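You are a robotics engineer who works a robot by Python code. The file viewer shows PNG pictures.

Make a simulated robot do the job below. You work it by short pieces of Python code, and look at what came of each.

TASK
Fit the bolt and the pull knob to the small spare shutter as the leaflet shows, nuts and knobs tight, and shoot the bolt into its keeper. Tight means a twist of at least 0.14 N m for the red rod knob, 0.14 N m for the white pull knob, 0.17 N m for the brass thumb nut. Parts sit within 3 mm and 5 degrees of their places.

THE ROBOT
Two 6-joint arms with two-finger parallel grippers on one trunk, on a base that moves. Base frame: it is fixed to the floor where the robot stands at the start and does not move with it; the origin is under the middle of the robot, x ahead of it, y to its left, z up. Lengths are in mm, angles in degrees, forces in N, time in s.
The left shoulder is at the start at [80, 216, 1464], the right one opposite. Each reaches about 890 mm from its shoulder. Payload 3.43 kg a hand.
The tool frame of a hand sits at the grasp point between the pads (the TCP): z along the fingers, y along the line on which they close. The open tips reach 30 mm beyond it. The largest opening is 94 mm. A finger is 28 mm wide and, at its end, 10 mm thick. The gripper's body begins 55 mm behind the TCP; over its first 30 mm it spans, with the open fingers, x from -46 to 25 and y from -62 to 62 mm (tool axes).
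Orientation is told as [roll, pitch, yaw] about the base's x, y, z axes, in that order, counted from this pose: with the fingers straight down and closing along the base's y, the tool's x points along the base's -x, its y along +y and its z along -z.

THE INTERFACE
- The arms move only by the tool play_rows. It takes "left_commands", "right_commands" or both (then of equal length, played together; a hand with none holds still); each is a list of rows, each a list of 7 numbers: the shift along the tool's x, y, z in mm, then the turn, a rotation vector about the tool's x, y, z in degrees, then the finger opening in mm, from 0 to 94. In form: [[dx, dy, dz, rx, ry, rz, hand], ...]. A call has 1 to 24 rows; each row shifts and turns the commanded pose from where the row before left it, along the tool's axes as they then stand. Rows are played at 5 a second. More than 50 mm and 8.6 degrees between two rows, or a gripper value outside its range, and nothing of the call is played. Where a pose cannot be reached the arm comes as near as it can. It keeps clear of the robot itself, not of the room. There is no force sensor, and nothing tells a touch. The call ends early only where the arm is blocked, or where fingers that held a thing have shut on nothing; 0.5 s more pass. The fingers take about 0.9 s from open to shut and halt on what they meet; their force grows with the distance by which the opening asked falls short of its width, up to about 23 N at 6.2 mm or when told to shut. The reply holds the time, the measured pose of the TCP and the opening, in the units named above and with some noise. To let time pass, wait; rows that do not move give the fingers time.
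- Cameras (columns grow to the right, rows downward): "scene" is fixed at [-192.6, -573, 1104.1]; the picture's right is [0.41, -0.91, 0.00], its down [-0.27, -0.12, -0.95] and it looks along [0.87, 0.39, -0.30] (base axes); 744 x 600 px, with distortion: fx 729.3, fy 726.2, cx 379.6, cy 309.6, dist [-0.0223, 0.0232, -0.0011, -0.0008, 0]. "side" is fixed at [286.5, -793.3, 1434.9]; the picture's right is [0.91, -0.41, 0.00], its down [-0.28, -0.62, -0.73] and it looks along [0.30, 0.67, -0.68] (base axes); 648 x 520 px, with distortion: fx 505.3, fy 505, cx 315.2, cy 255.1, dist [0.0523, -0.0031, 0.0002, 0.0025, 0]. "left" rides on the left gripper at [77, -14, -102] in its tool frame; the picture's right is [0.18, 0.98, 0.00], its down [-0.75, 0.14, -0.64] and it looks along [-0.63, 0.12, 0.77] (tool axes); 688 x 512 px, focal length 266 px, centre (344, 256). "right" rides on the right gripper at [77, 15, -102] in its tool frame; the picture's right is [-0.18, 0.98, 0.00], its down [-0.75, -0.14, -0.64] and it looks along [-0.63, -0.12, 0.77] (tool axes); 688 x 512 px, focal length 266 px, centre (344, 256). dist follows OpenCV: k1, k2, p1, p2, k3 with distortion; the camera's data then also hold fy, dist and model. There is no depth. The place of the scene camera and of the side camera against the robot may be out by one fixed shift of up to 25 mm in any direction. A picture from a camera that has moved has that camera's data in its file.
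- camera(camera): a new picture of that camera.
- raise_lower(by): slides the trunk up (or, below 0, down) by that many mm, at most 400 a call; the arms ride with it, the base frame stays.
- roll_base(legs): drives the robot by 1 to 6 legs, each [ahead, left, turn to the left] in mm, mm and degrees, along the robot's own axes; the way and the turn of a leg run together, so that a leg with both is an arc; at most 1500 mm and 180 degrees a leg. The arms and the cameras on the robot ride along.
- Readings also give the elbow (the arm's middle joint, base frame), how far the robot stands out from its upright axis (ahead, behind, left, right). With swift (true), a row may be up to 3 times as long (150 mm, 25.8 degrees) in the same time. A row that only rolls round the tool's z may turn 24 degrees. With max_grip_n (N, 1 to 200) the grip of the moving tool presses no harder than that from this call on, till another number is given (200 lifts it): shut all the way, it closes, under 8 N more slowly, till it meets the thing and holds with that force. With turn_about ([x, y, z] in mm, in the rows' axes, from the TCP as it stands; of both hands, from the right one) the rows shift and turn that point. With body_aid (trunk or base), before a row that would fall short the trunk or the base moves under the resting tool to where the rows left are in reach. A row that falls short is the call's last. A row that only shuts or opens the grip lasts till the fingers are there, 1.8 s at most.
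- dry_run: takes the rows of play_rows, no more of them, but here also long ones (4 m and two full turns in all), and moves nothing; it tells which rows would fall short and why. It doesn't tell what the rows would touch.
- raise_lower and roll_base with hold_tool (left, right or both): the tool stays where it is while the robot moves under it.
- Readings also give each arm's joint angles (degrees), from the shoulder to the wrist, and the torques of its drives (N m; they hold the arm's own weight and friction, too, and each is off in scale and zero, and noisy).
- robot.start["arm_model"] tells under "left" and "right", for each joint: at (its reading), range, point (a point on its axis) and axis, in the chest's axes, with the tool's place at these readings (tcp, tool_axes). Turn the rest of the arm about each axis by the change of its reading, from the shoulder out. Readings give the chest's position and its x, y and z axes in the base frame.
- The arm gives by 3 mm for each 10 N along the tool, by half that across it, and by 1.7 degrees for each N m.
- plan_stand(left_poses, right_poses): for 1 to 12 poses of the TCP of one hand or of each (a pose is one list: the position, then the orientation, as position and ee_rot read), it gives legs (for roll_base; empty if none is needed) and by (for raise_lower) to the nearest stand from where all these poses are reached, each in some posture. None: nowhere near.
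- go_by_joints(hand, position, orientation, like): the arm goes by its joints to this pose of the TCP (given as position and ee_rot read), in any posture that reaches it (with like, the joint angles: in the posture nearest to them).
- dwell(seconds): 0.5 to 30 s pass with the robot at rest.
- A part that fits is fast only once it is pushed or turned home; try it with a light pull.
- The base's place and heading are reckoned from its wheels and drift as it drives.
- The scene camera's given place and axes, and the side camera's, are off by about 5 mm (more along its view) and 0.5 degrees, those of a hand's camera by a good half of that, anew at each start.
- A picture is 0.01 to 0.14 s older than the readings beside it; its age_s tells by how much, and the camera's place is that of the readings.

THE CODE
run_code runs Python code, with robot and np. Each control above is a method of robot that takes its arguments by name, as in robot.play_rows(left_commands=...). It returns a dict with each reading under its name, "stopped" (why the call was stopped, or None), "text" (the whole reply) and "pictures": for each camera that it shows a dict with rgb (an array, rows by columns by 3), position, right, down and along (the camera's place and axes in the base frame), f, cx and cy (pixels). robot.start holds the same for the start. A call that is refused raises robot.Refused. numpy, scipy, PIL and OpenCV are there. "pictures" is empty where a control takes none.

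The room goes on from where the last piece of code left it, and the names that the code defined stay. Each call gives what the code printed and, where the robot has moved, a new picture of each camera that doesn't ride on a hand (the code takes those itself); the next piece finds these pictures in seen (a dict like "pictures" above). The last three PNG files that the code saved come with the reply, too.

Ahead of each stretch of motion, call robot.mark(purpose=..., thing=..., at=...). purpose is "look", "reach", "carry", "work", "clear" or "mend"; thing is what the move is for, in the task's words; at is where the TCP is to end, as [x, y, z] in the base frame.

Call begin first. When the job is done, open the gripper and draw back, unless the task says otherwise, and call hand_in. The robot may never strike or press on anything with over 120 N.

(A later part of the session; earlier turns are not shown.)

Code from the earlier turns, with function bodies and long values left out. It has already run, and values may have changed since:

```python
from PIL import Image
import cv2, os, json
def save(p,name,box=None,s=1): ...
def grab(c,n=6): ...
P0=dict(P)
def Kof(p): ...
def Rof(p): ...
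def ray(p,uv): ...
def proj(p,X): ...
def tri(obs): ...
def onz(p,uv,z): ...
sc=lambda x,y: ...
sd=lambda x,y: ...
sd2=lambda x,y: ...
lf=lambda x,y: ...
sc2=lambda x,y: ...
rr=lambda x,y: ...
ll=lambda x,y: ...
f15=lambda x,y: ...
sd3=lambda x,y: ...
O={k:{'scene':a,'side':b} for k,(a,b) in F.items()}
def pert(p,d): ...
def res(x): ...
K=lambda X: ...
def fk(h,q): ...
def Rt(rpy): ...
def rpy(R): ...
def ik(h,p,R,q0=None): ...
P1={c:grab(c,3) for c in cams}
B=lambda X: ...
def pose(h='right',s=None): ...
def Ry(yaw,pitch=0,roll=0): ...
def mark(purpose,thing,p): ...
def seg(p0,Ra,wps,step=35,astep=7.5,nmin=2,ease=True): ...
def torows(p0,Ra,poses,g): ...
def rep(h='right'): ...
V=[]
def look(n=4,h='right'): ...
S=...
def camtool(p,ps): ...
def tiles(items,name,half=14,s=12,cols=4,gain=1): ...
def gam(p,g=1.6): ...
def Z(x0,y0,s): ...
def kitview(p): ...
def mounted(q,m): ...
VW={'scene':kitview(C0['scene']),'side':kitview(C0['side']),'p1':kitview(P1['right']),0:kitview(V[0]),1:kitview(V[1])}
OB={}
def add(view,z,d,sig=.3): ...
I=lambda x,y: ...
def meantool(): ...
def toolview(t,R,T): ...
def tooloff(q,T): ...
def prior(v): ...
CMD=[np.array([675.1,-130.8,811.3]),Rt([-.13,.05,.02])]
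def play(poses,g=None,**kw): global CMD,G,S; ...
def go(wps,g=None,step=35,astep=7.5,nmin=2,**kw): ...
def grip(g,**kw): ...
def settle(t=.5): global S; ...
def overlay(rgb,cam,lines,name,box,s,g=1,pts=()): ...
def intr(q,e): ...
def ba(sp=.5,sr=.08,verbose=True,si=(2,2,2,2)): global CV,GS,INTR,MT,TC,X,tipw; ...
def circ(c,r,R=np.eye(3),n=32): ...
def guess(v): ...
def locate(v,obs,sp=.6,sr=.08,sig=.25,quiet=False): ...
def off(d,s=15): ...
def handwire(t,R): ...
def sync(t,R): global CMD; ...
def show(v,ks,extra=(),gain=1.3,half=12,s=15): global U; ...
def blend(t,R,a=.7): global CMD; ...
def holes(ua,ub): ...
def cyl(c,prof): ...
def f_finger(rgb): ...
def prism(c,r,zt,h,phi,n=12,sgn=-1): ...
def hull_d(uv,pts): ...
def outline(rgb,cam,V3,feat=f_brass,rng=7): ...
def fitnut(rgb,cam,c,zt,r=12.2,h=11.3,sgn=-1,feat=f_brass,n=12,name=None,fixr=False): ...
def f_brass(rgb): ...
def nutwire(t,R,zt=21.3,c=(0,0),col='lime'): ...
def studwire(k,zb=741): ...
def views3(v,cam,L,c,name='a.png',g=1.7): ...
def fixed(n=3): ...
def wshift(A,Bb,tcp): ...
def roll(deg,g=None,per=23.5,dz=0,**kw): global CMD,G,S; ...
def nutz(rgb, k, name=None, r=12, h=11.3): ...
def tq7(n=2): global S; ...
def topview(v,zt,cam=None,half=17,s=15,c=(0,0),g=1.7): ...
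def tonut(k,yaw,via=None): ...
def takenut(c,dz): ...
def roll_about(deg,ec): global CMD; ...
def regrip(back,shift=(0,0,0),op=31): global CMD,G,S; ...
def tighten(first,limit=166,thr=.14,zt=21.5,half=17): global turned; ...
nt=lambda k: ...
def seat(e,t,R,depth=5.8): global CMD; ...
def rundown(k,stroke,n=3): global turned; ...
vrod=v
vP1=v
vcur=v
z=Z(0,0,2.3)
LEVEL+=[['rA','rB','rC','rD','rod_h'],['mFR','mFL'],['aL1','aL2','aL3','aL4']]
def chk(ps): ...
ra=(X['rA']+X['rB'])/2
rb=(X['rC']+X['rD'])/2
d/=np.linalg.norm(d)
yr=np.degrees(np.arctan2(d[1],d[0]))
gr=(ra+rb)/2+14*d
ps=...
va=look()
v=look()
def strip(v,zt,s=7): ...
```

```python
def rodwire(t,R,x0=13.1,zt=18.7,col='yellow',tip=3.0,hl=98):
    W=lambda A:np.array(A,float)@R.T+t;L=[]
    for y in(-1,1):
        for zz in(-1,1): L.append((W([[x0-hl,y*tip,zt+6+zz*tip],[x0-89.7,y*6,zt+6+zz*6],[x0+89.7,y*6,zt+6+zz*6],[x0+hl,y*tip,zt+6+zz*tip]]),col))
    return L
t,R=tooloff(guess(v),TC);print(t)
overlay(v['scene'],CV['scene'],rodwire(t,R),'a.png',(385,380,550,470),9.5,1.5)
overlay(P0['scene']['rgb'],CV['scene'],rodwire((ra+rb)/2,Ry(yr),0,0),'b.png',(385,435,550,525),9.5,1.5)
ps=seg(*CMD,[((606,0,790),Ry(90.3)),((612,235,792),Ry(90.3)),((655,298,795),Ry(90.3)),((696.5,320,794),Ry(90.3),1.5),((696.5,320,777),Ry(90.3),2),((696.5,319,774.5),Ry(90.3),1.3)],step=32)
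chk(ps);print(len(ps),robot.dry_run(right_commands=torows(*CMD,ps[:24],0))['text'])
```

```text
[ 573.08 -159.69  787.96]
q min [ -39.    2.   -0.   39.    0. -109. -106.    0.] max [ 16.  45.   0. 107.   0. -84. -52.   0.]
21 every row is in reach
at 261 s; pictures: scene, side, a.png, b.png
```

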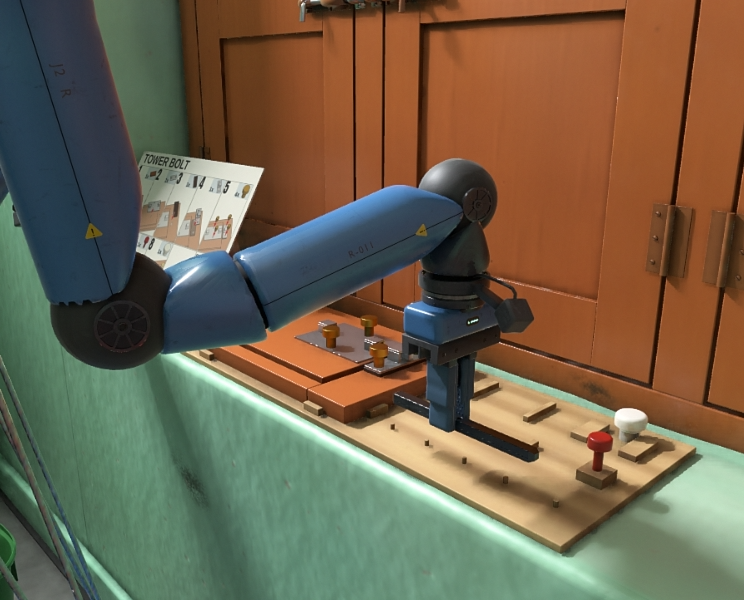

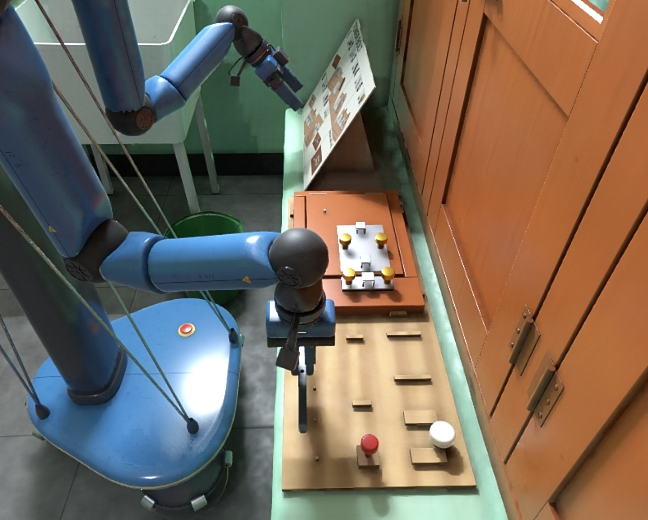

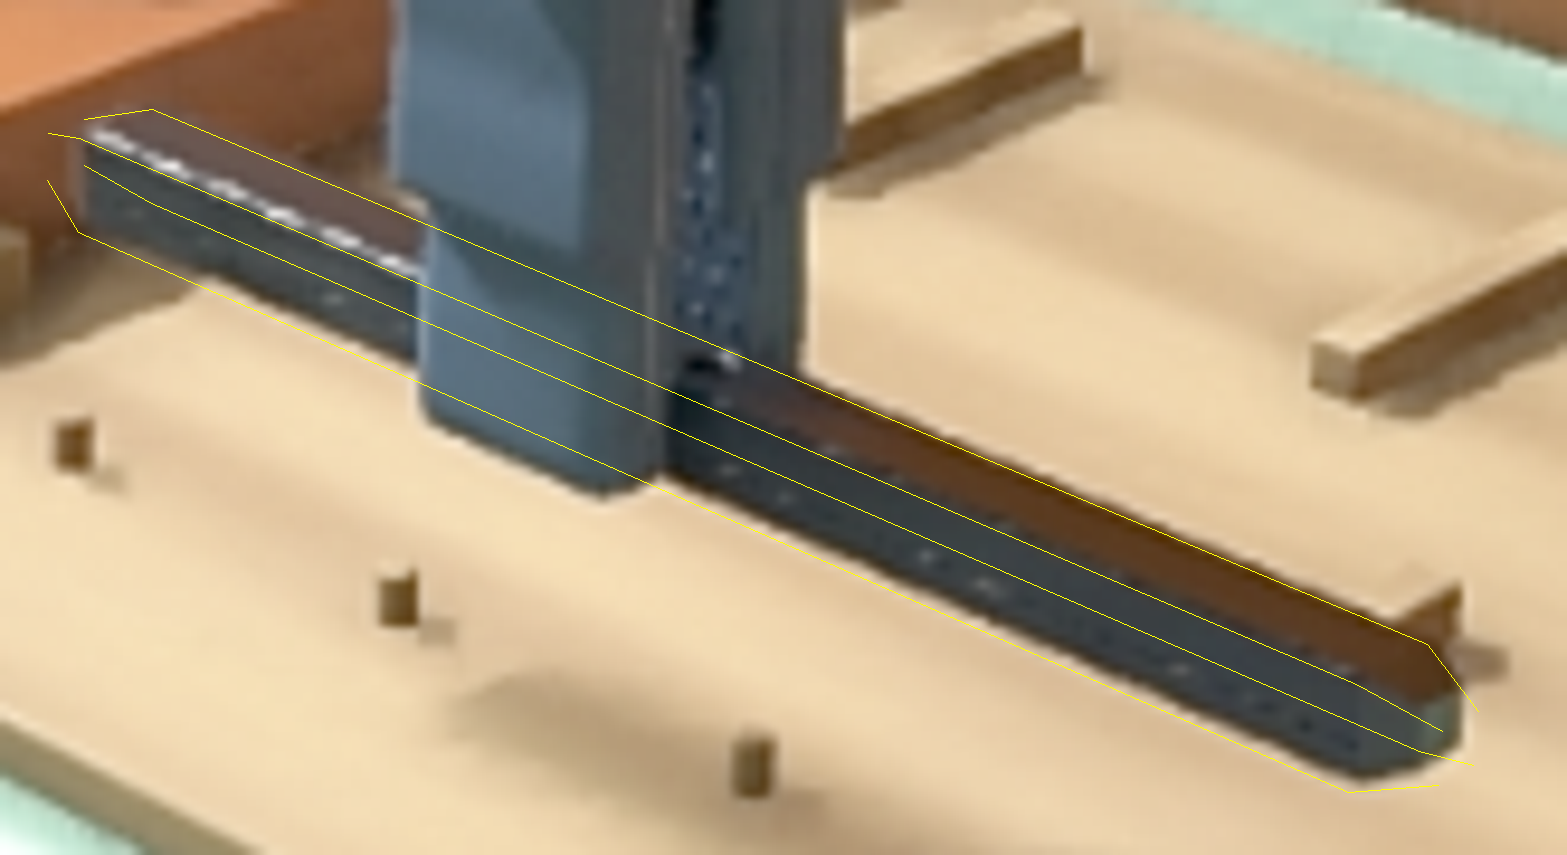

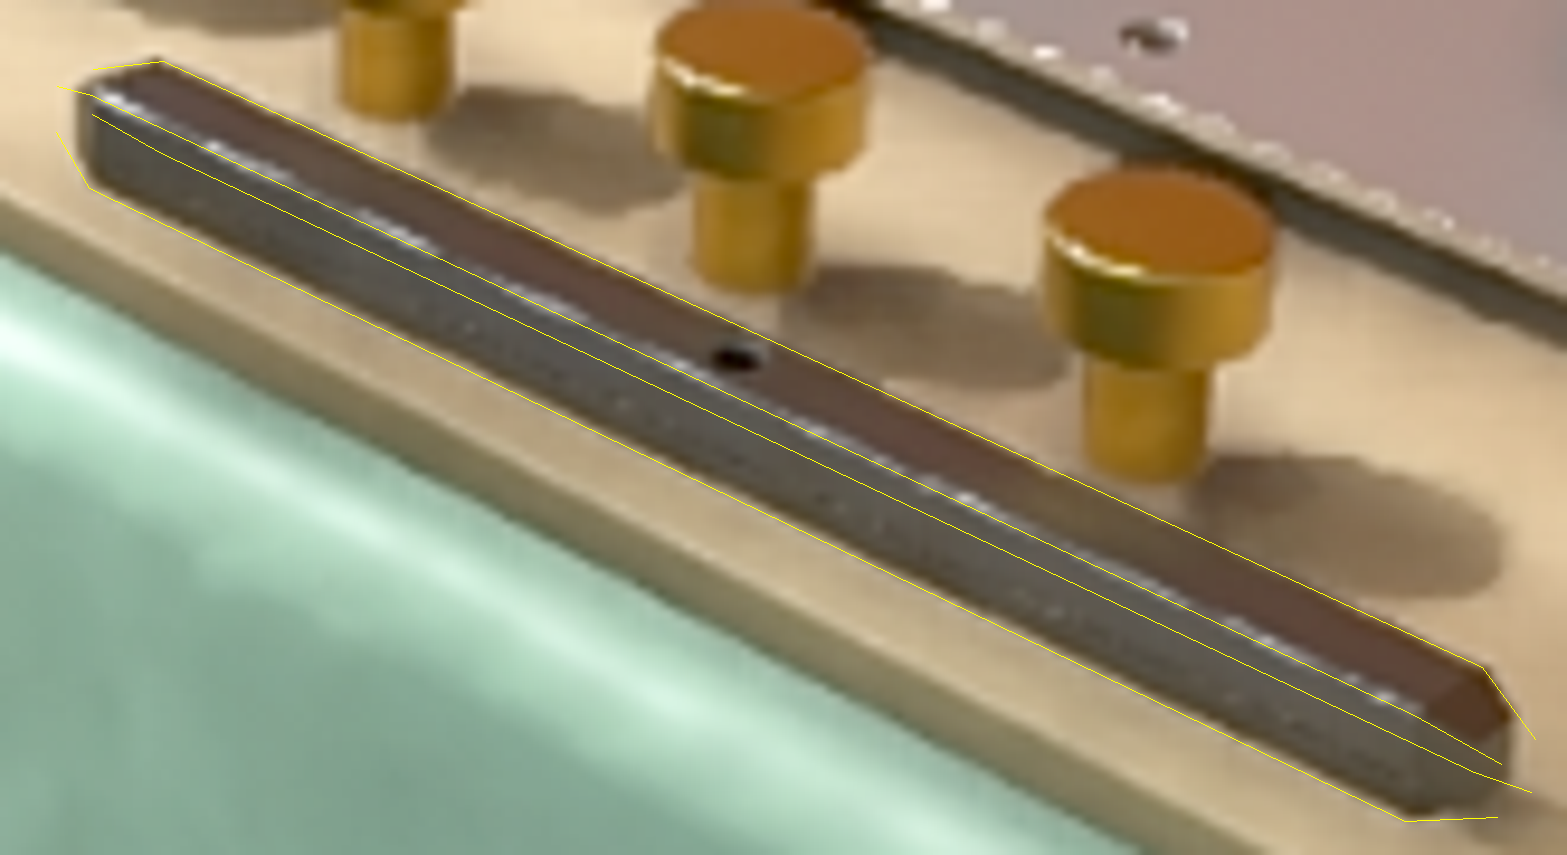

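```python
CMD[0]=CMD[0]+[-.6,0,-.3]
play(ps)
v=look();v.update(fixed(5));save(gam(v,1.2),'r.png',(0,0,688,340),2.3);show(v,['stW','shFL','shBL','mFL'])
t,R=tooloff(guess(v),TC);print(t,rpy(R))
def guidewire():
    return [([[696-9.1,201.3,741.8],[696-9.1,201.3,757.6],[696+9.1,201.3,757.6],[696+9.1,201.3,741.8]],'lime')]
def rodviews(v,L,c,name='a.png'):
    ims=[]
    for cn in('scene','side'):
        u=proj(CV[cn],c)[0].astype(int);ims.append(np.array(overlay(v[cn],CV[cn],L,None,(u[0]-30,u[1]-28,u[0]+22,u[1]+20),15,1.4)))
    Image.fromarray(np.hstack(ims)).save(name)
rodviews(v,rodwire(t,R,hl=96)+guidewire(),[696,205,748])
```

```text
t 265.4 cmd [696.5 319.  774.5] yaw 90.3 err [-0.52 -1.59  1.2 ] rot [ 0.   -0.1   0.01] gap 11.9 q7 -52.4 tq [0.53, 22.91, 0.35, 10.69, -0.06, -0.03, -0.02] cz 1283.1
[696.98 318.11 775.32] [-0.11 -0.01 90.26]
at 265 s; pictures: scene, side, r.png, t.png, a.png
```

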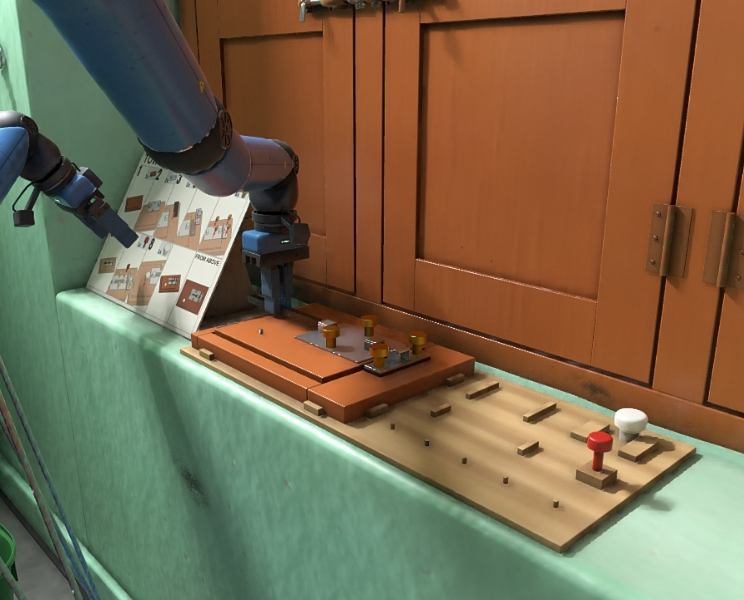

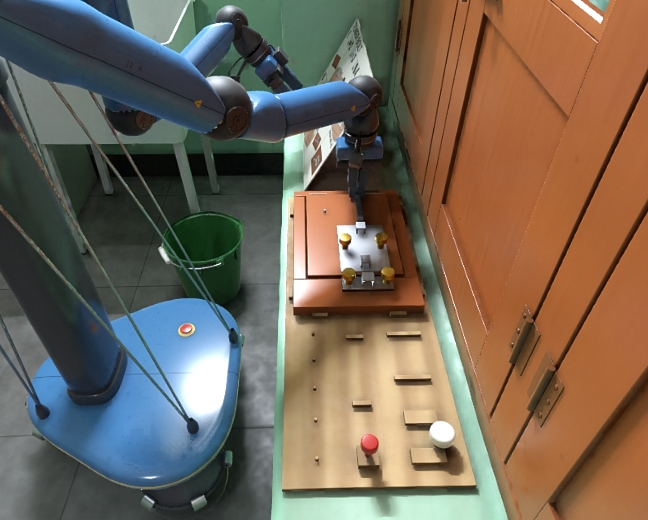

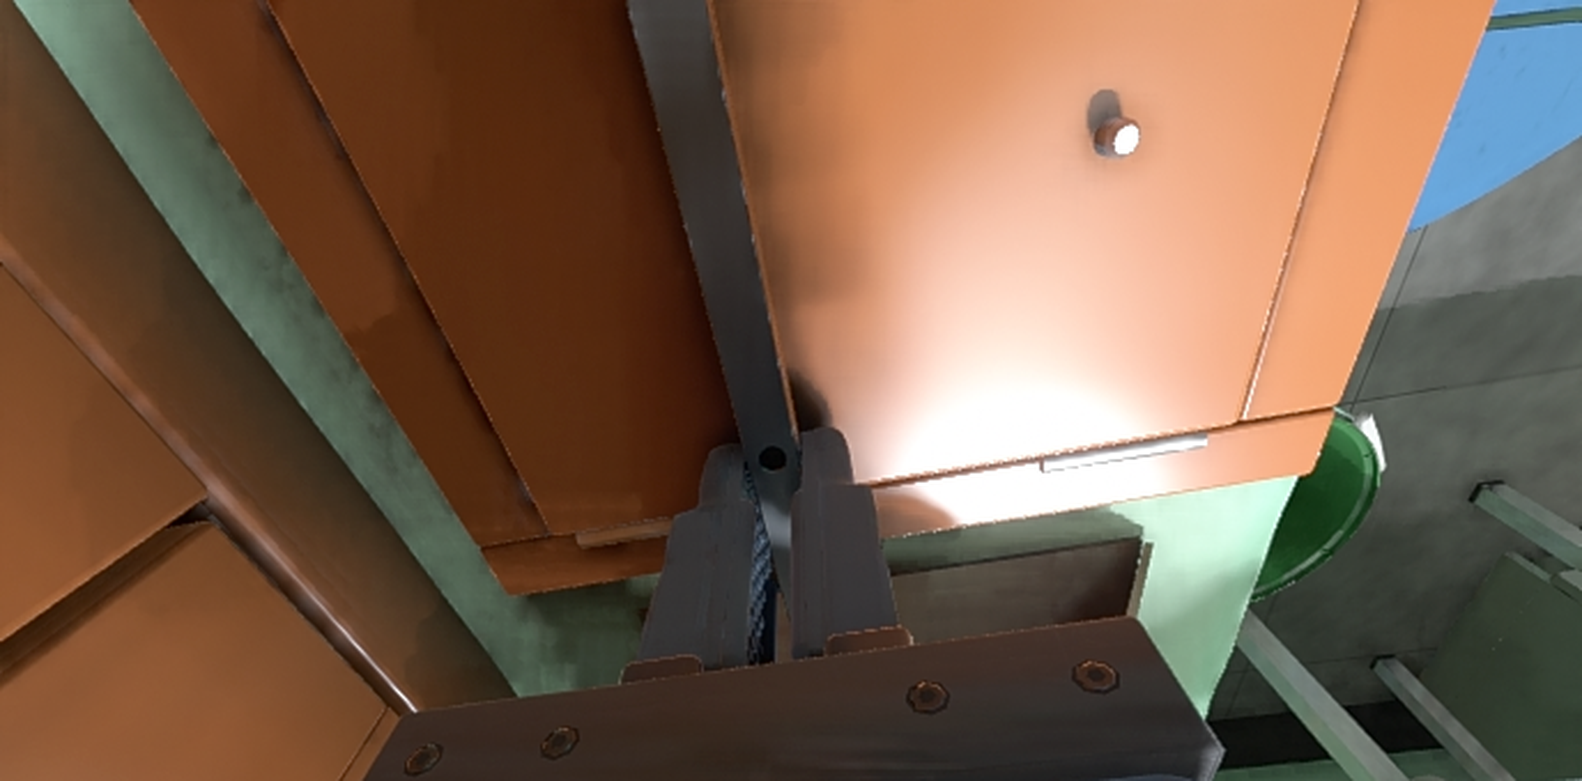

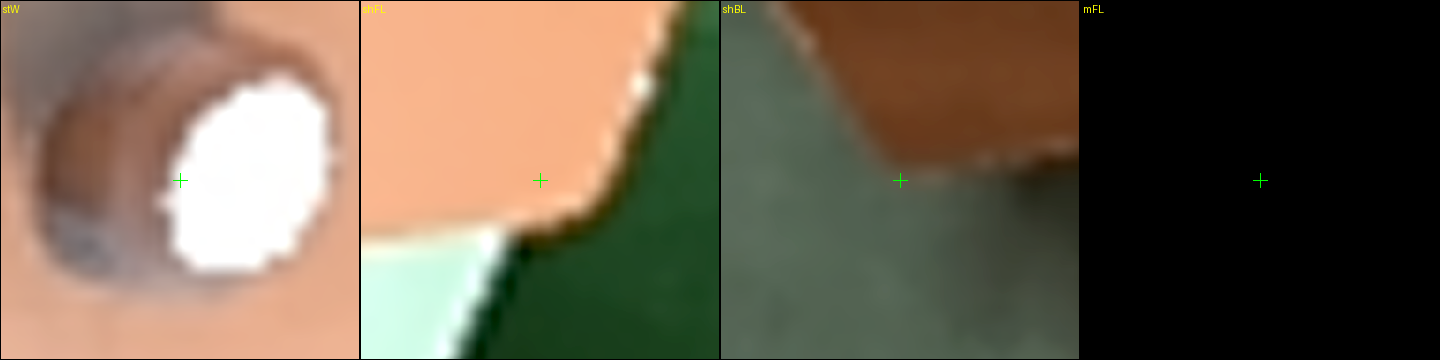

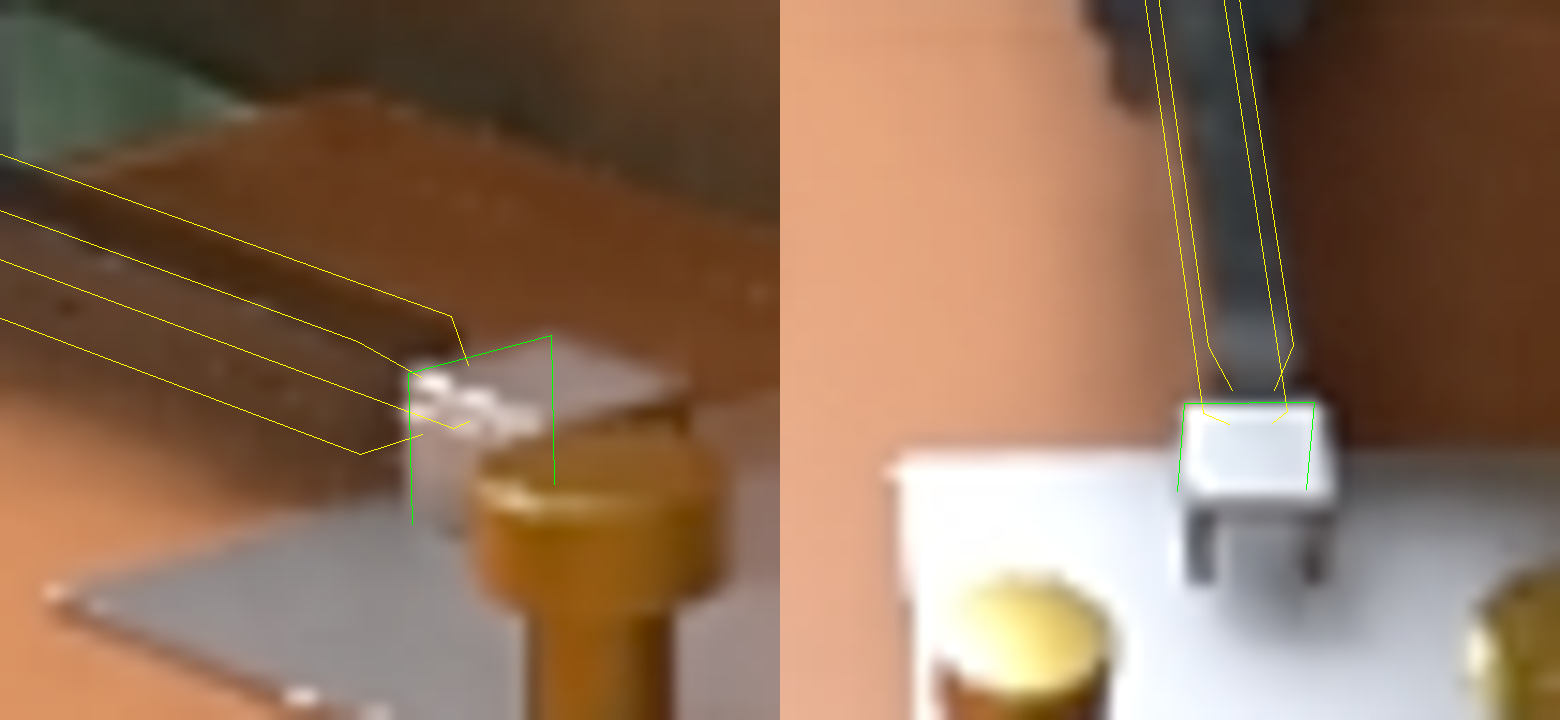

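```python
vid=v['id'];VW[vid]=prior(v)
for (k,u),sg in zip(off(dict(stW=(68,-3),shFL=(50,36),shBL=(-5,-2))),(.3,.5,.5)): OB[k][vid]=(u,sg)
ba(si=(1,1,1,1),verbose=False);print({k:(X[k],proj(CV[vid],X[k])[0]-OB[k][vid][0]) for k in OB if vid in OB[k]})
t,R=tooloff(CV[vid],TC);print(t-CMD[0],'nose',t+R@[109,-.2,24.7],'guide',np.mean([X['aL%d'%i] for i in(1,2,3,4)],0))
rodviews(v,rodwire(t,R,hl=96)+guidewire(),[696,205,748]);Image.fromarray(np.hstack([strip(V[-2],18.7),strip(v,18.7)])).save('b.png')
```

```text
cost 253.72121681286728 491 mount [ 2.34  3.52 -5.37  0.58 -0.25  0.17] tip [13.1   1.54  1.  ] intr [-0.3   0.15 -0.22 -0.55] cam in tool [  77.58   16.84 -108.77]
scene [ 4.12  5.27  5.58  0.11 -0.    0.15] 0.41
side [ 3.66  7.2   6.45 -0.03  0.04  0.26] 0.27
p1 [ 0.13 -0.27  0.07 -0.05 -0.04 -0.04] 0.3
0 [-0.3  -1.06  0.41  0.04  0.01  0.02] 0.43 [ 675.59 -130.86  991.9 ] [-0.05  0.12  0.03]
1 [ 0.26  0.61 -0.39  0.12  0.04  0.05] 0.34 [ 675.78 -130.91  812.08] [-0.04  0.08  0.05]
2 [-0.17  0.97  0.11 -0.08  0.08 -0.  ] 0.38 [ 691.78 -227.91  768.19] [-0.01  0.15  0.6 ]
3 [-0.3  -0.31  0.15 -0.08 -0.01 -0.02] 0.33 [ 692.04 -226.29  750.15] [-0.04 -0.05  0.57]
6 [-0.33  0.45  0.12 -0.   -0.   -0.04] 0.42 [711.31  84.8  803.93] [ 0.24  0.05 -0.02]
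7 [-0.37  0.16 -0.17  0.05  0.02 -0.02] 0.29 [699.04  88.59 783.59] [ 0.27  0.01 -0.01]
9 [ 0.27 -0.    0.25  0.01  0.    0.09] 0.3 [ 778.84 -120.93  760.11] [-0.13  6.1  77.17]
14 [-0.3   0.19 -0.08  0.02 -0.02 -0.  ] 0.36 [695.2   41.02 770.37] [ 0.06  0.   -0.39]
15 [ 0.23  0.09 -0.5  -0.01 -0.01 -0.01] 0.63 [689.14 -67.61 769.33] [-0.04 -0.22 12.81]
21 [ 0.52 -0.56  0.36 -0.04  0.03 -0.09] 0.35 [661.04  41.11 802.52] [  0.1   -0.29 164.91]
68 [0.21 0.13 0.02 0.01 0.02 0.07] 0.57 [660.97 139.12 789.35] [ 0.26 -0.03  7.13]
60 [-0.33 -0.19  0.25 -0.01 -0.01 -0.01] 0.48 [660.59 139.83 801.39] [  0.2    0.06 179.85]
57 [-0.05 -0.47 -0.13 -0.03  0.02 -0.03] 0.45 [ 588.96 -221.    773.63] [-0.12  0.08 59.83]
19 [ 0.01  0.19  0.08  0.01 -0.    0.02] 0.17 [592.01 -55.47 771.64] [ 0.2  -0.15 74.8 ]
72 [ 0.61 -0.05 -1.07 -0.02 -0.06  0.02] 0.17 [697.62 317.98 774.25] [-0.17  0.02 90.29]
tips [-0.3  -0.18 -0.62  0.45  0.13  1.66  0.21 -0.06  0.48  0.15 -0.46 -1.52  0.02  0.32 -0.27  0.07 -0.19 -0.23  0.28 -0.04  0.37 -0.32 -0.06  0.44
  0.25  1.41]
{'stW': (array([623.53, 258.78, 746.62]), array([-0.07, -0.02])), 'shFL': (array([556.07, 347.79, 732.3 ]), array([-0.2 , -0.25])), 'shBL': (array([794.73, 349.44, 732.29]), array([0.24, 0.1 ]))}
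[ 1.12 -1.02 -0.25] nose [698.44 208.97 749.58] guide [695.67 190.69 757.75]
at 265 s; pictures: a.png, b.png
```

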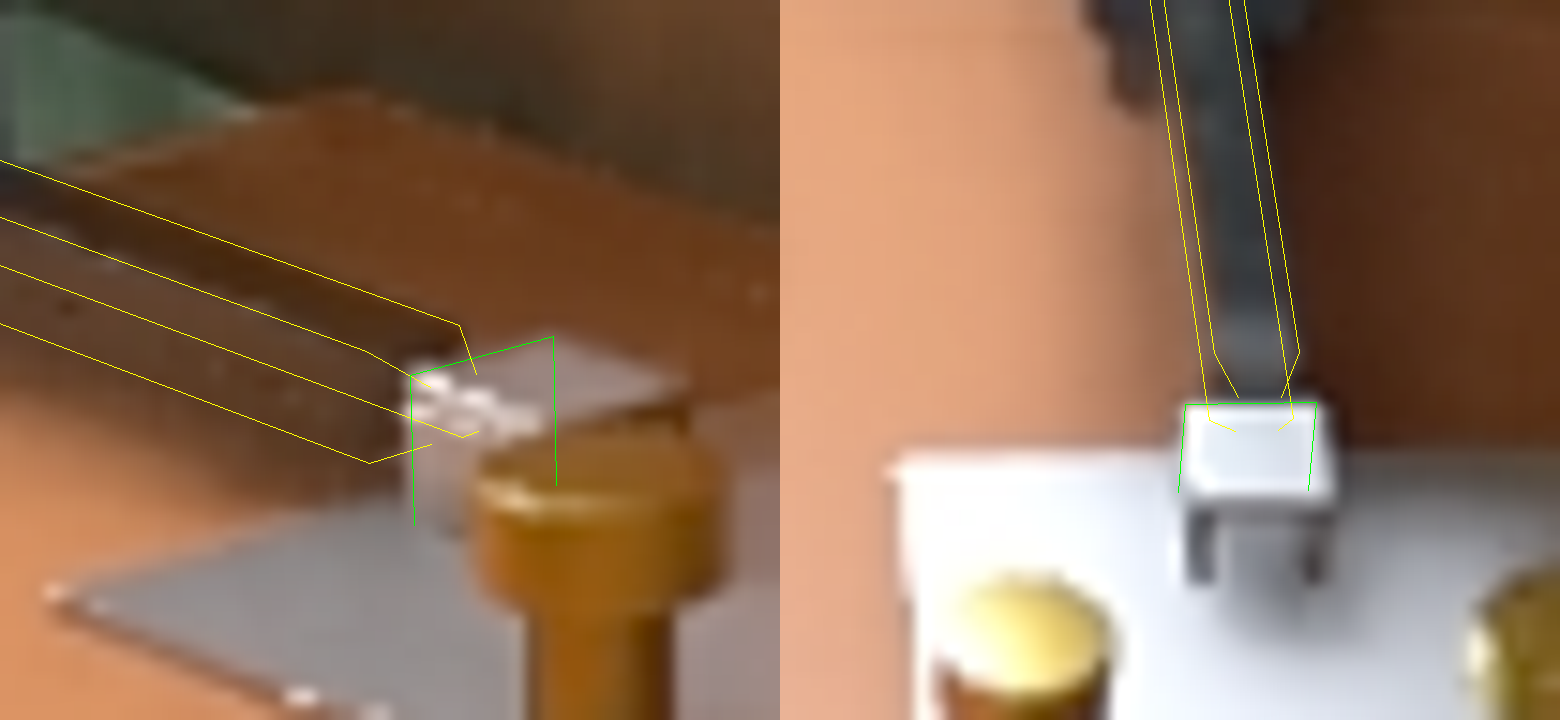

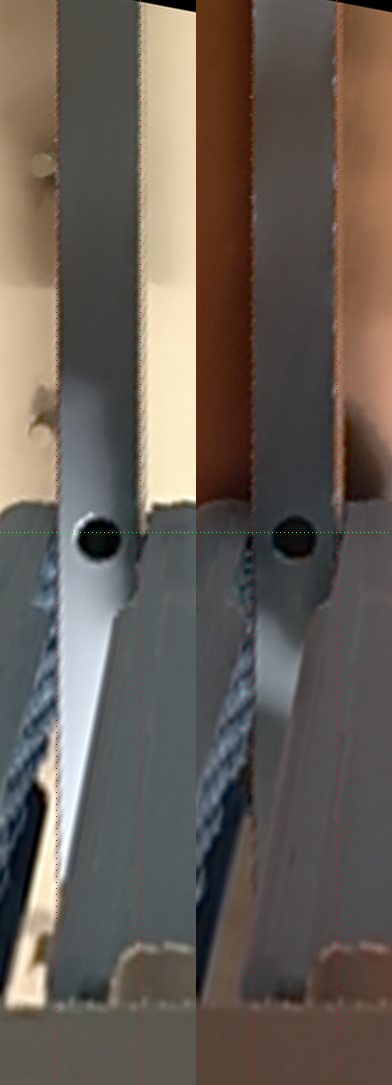

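```python
mark('work','bolt rod',(696,218,773))
blend(t,R,.7)
go([((695.8,314,773.1),Ry(90.05),2),((695.8,290,773.1),Ry(90.05))],step=6)
v=look();v.update(fixed(4));save(gam(v,1.2),'r.png',(0,0,688,340),2.3);show(v,['stW','shFL','shBL','mFL'])
t,R=tooloff(guess(v),TC);print(t,rpy(R));rodviews(v,rodwire(t,R,hl=96)+guidewire(),[696,195,748])
```

```text
t 267.3 cmd [695.8 290.  773.1] yaw 90.0 err [-0.98 -1.06 -0.3 ] rot [-0.   -0.2  -0.24] gap 11.9 q7 -54.1 tq [-0.04, 22.6, 0.28, 10.02, -0.13, 0.04, 0.06] cz 1283.1
[694.95 289.23 772.93] [-0.15 -0.01 89.79]
at 267 s; pictures: scene, side, r.png, t.png, a.png
```

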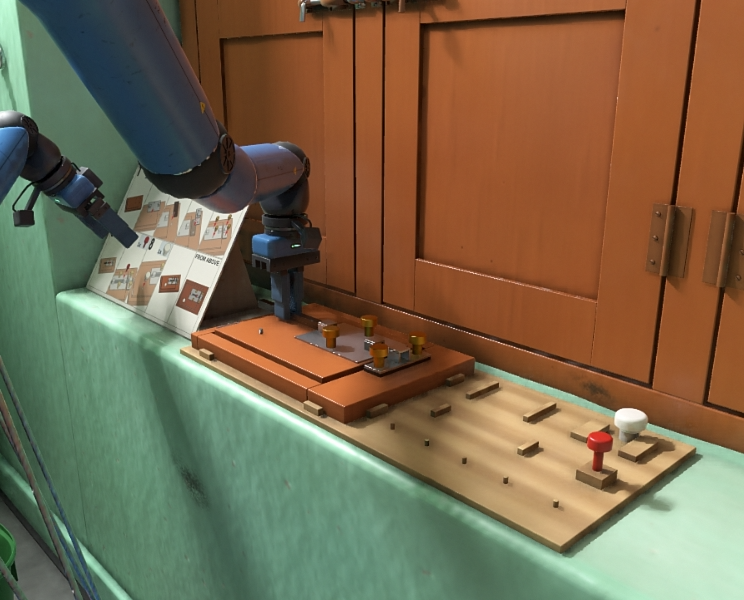

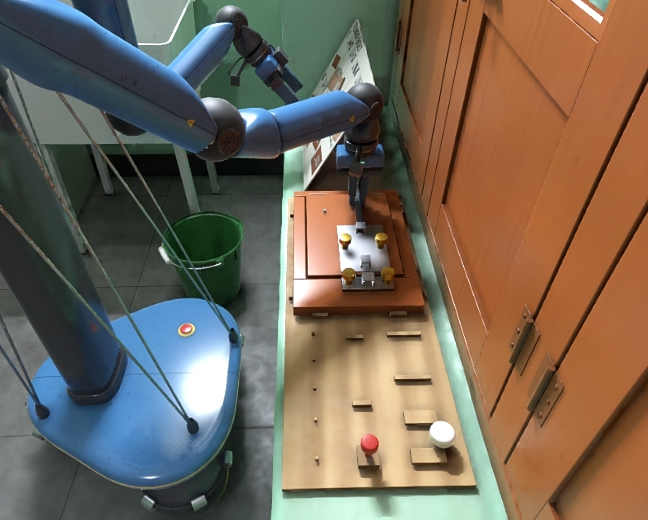

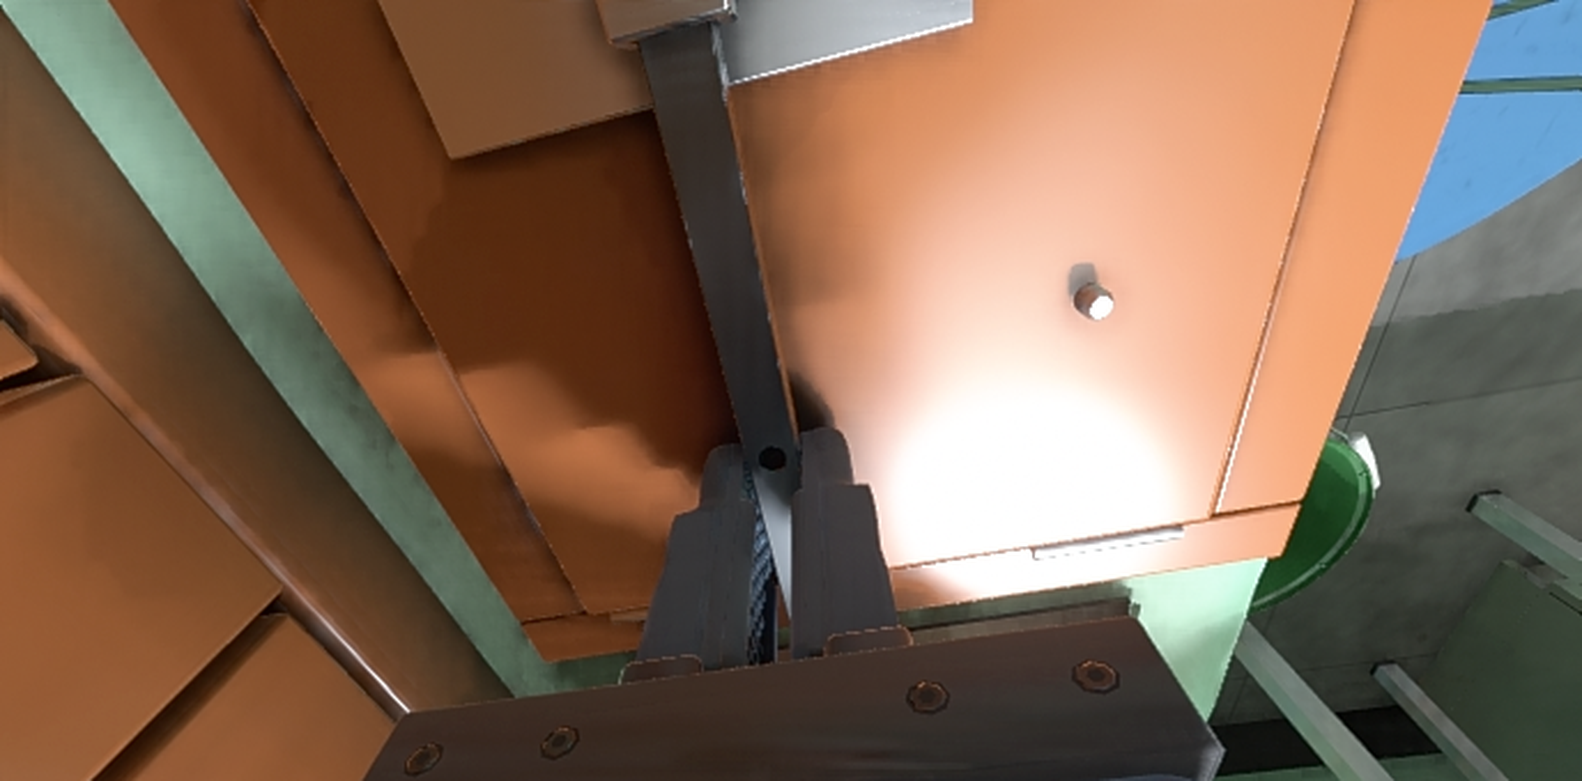

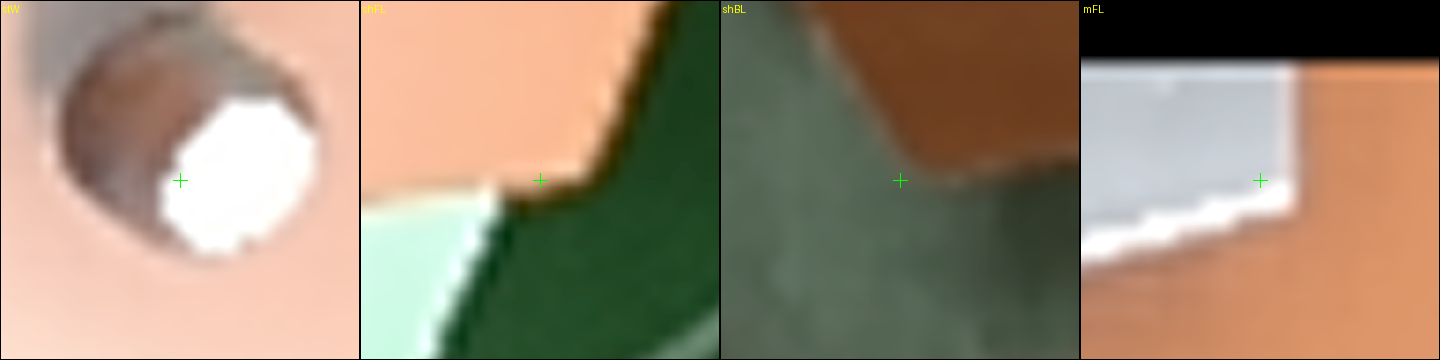

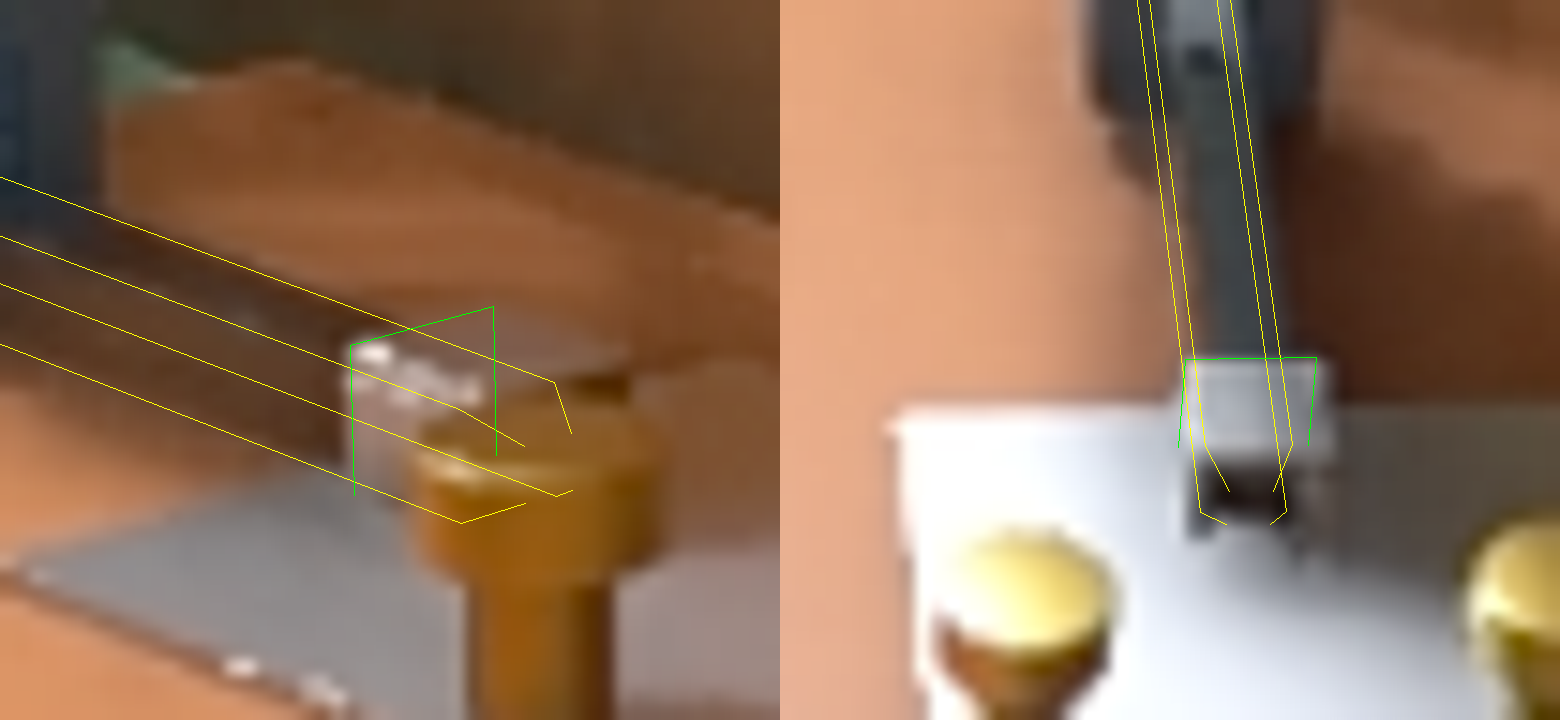

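```python
t,R=locate(v,off(dict(stW=(58,-4),shFL=(48,6),shBL=(20,0),mFL=(36,26))),sig=.4)
go([(CMD[0]+[695.85-t[0],218.5-t[1],0],Ry(90.1))],step=14)
v=look();v.update(fixed(4));save(gam(v,1.2),'r.png',(0,0,688,340),2.3);show(v,['stW','mBL','aL1','mFL'])
```

```text
tool [696.12 288.78 772.71] [-0.24  0.04 89.7 ] minus cmd [ 0.32 -1.22 -0.39] d [ 0.87 -0.32 -0.17 -0.05 -0.09 -0.09] res [-1.15  0.72 -0.79  0.02  0.52  0.42  0.65 -1.15]
t 269.0 cmd [695.53 219.72 773.1 ] yaw 90.1 err [ 0.68 -1.14  0.  ] rot [ 0.    0.3  -0.29] gap 11.9 q7 -60.3 tq [0.3, 20.06, 0.36, 10.49, -0.17, -0.06, 0.01] cz 1283.1
Traceback (most recent call last):
  File "code83", line 4, in <module>
    v=look();v.update(fixed(4));save(gam(v,1.2),'r.png',(0,0,688,340),2.3);show(v,['stW','mBL','aL1','mFL'])
                                                                           ~~~~^^^^^^^^^^^^^^^^^^^^^^^^^^^^^
  File "code32", line 4, in show
    q=guess(v);U={k:proj(q,X[k])[0] for k in ks}
                           ~^^^
KeyError: 'mBL'
at 269 s; pictures: scene, side, r.png
```

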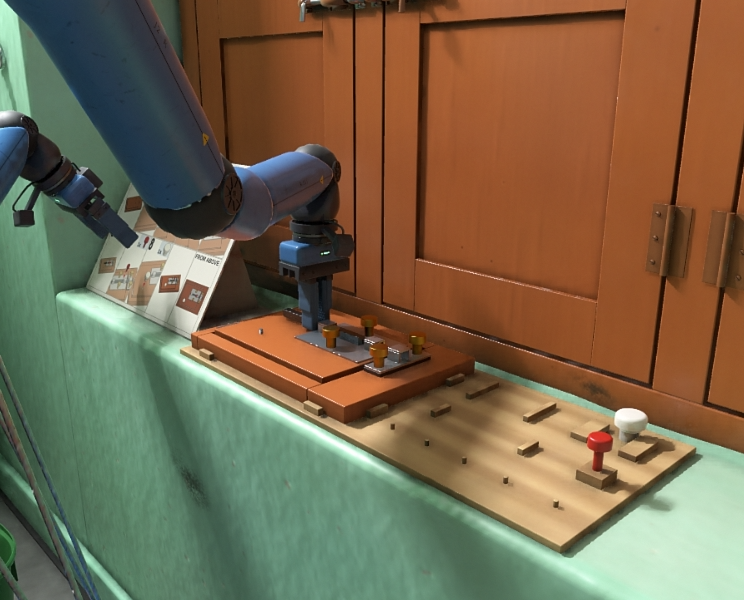

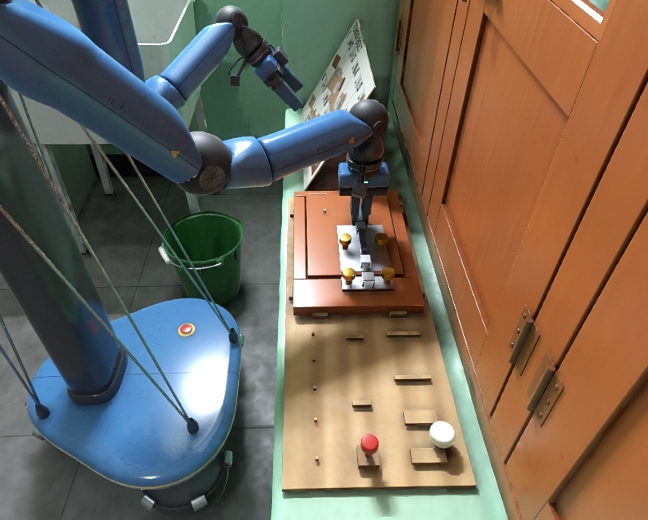

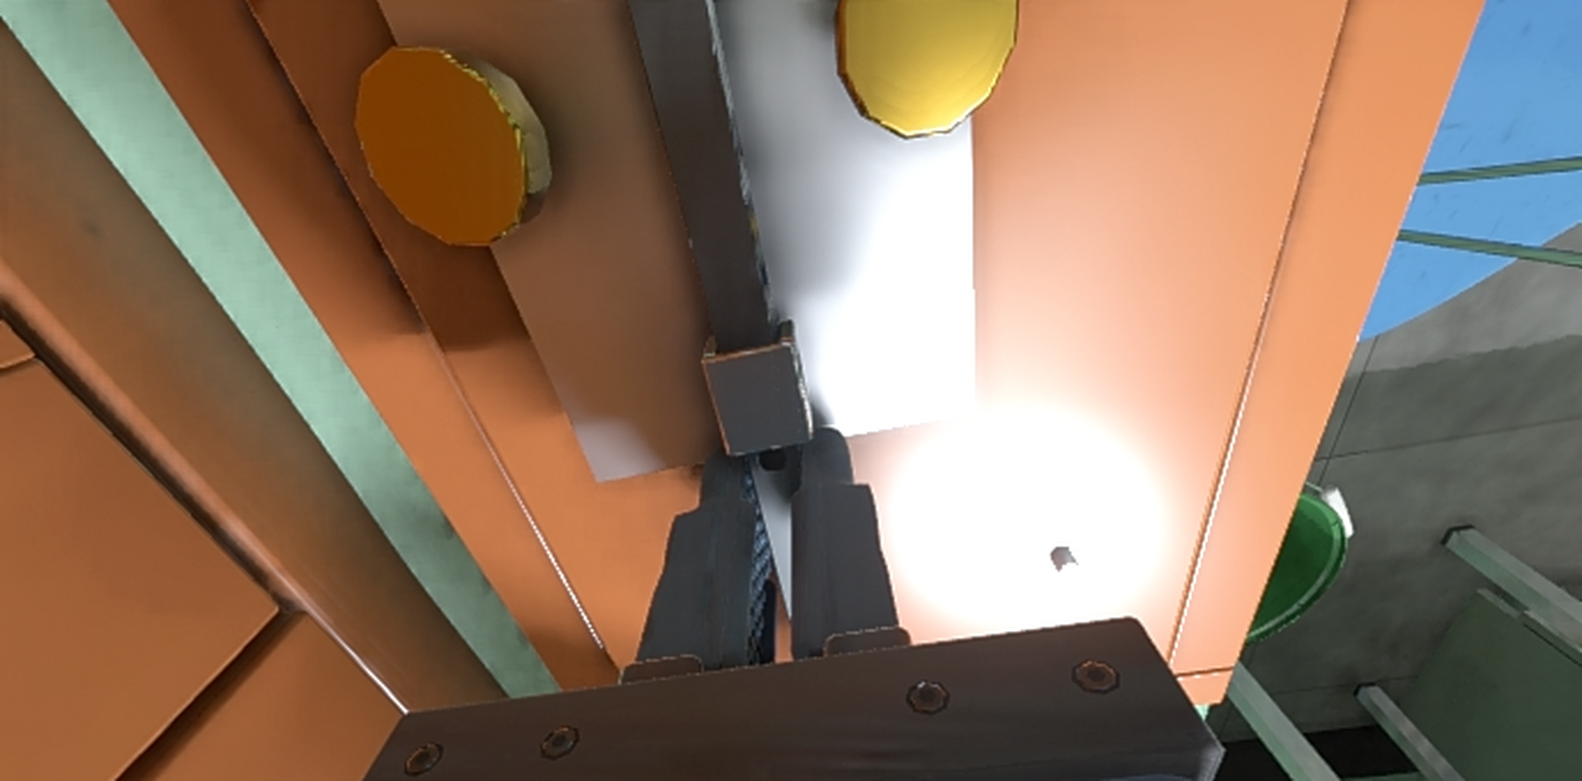

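```python
CMD[0]=CMD[0]+[.3,-1.1,-.2]
mark('reach','bolt rod',(696,320,774));grip(24)
go([((695.9,320,773.8),Ry(90.2))],step=26);grip(0)
v=look();v.update(fixed(4));save(gam(v,1.3),'r.png',(150,0,550,300),3.6)
t,R=tooloff(guess(v),TC);print(t,rpy(R));rodviews(v,rodwire(np.array([695.8,205,753.9]),Ry(90.1),0,0,hl=96),[696,100,748])
```

```text
t 270.0 cmd [695.83 218.62 772.9 ] yaw 90.1 err [-0.95  1.57  1.6 ] rot [-0.1   0.3  -0.29] gap 23.9 q7 -60.3 tq [0.24, 18.6, 0.25, 9.49, -0.04, -0.01, 0.01] cz 1283.1
t 271.5 cmd [695.9 320.  773.8] yaw 90.2 err [0.73 2.57 0.5 ] rot [-0.1   0.2  -0.39] gap 23.9 q7 -51.7 tq [0.22, 22.5, 0.27, 8.82, 0.06, 0.06, 0.01] cz 1283.1
t 272.2 cmd [695.9 320.  773.8] yaw 90.2 err [0.91 2.64 0.1 ] rot [-0.    0.2  -0.39] gap 0.2 q7 -51.7 tq [0.35, 21.71, 0.37, 9.54, -0.01, -0.02, 0.0] cz 1283.1
[696.47 321.91 773.97] [ 0.2   0.05 89.83]
at 272 s; pictures: scene, side, r.png, a.png
```

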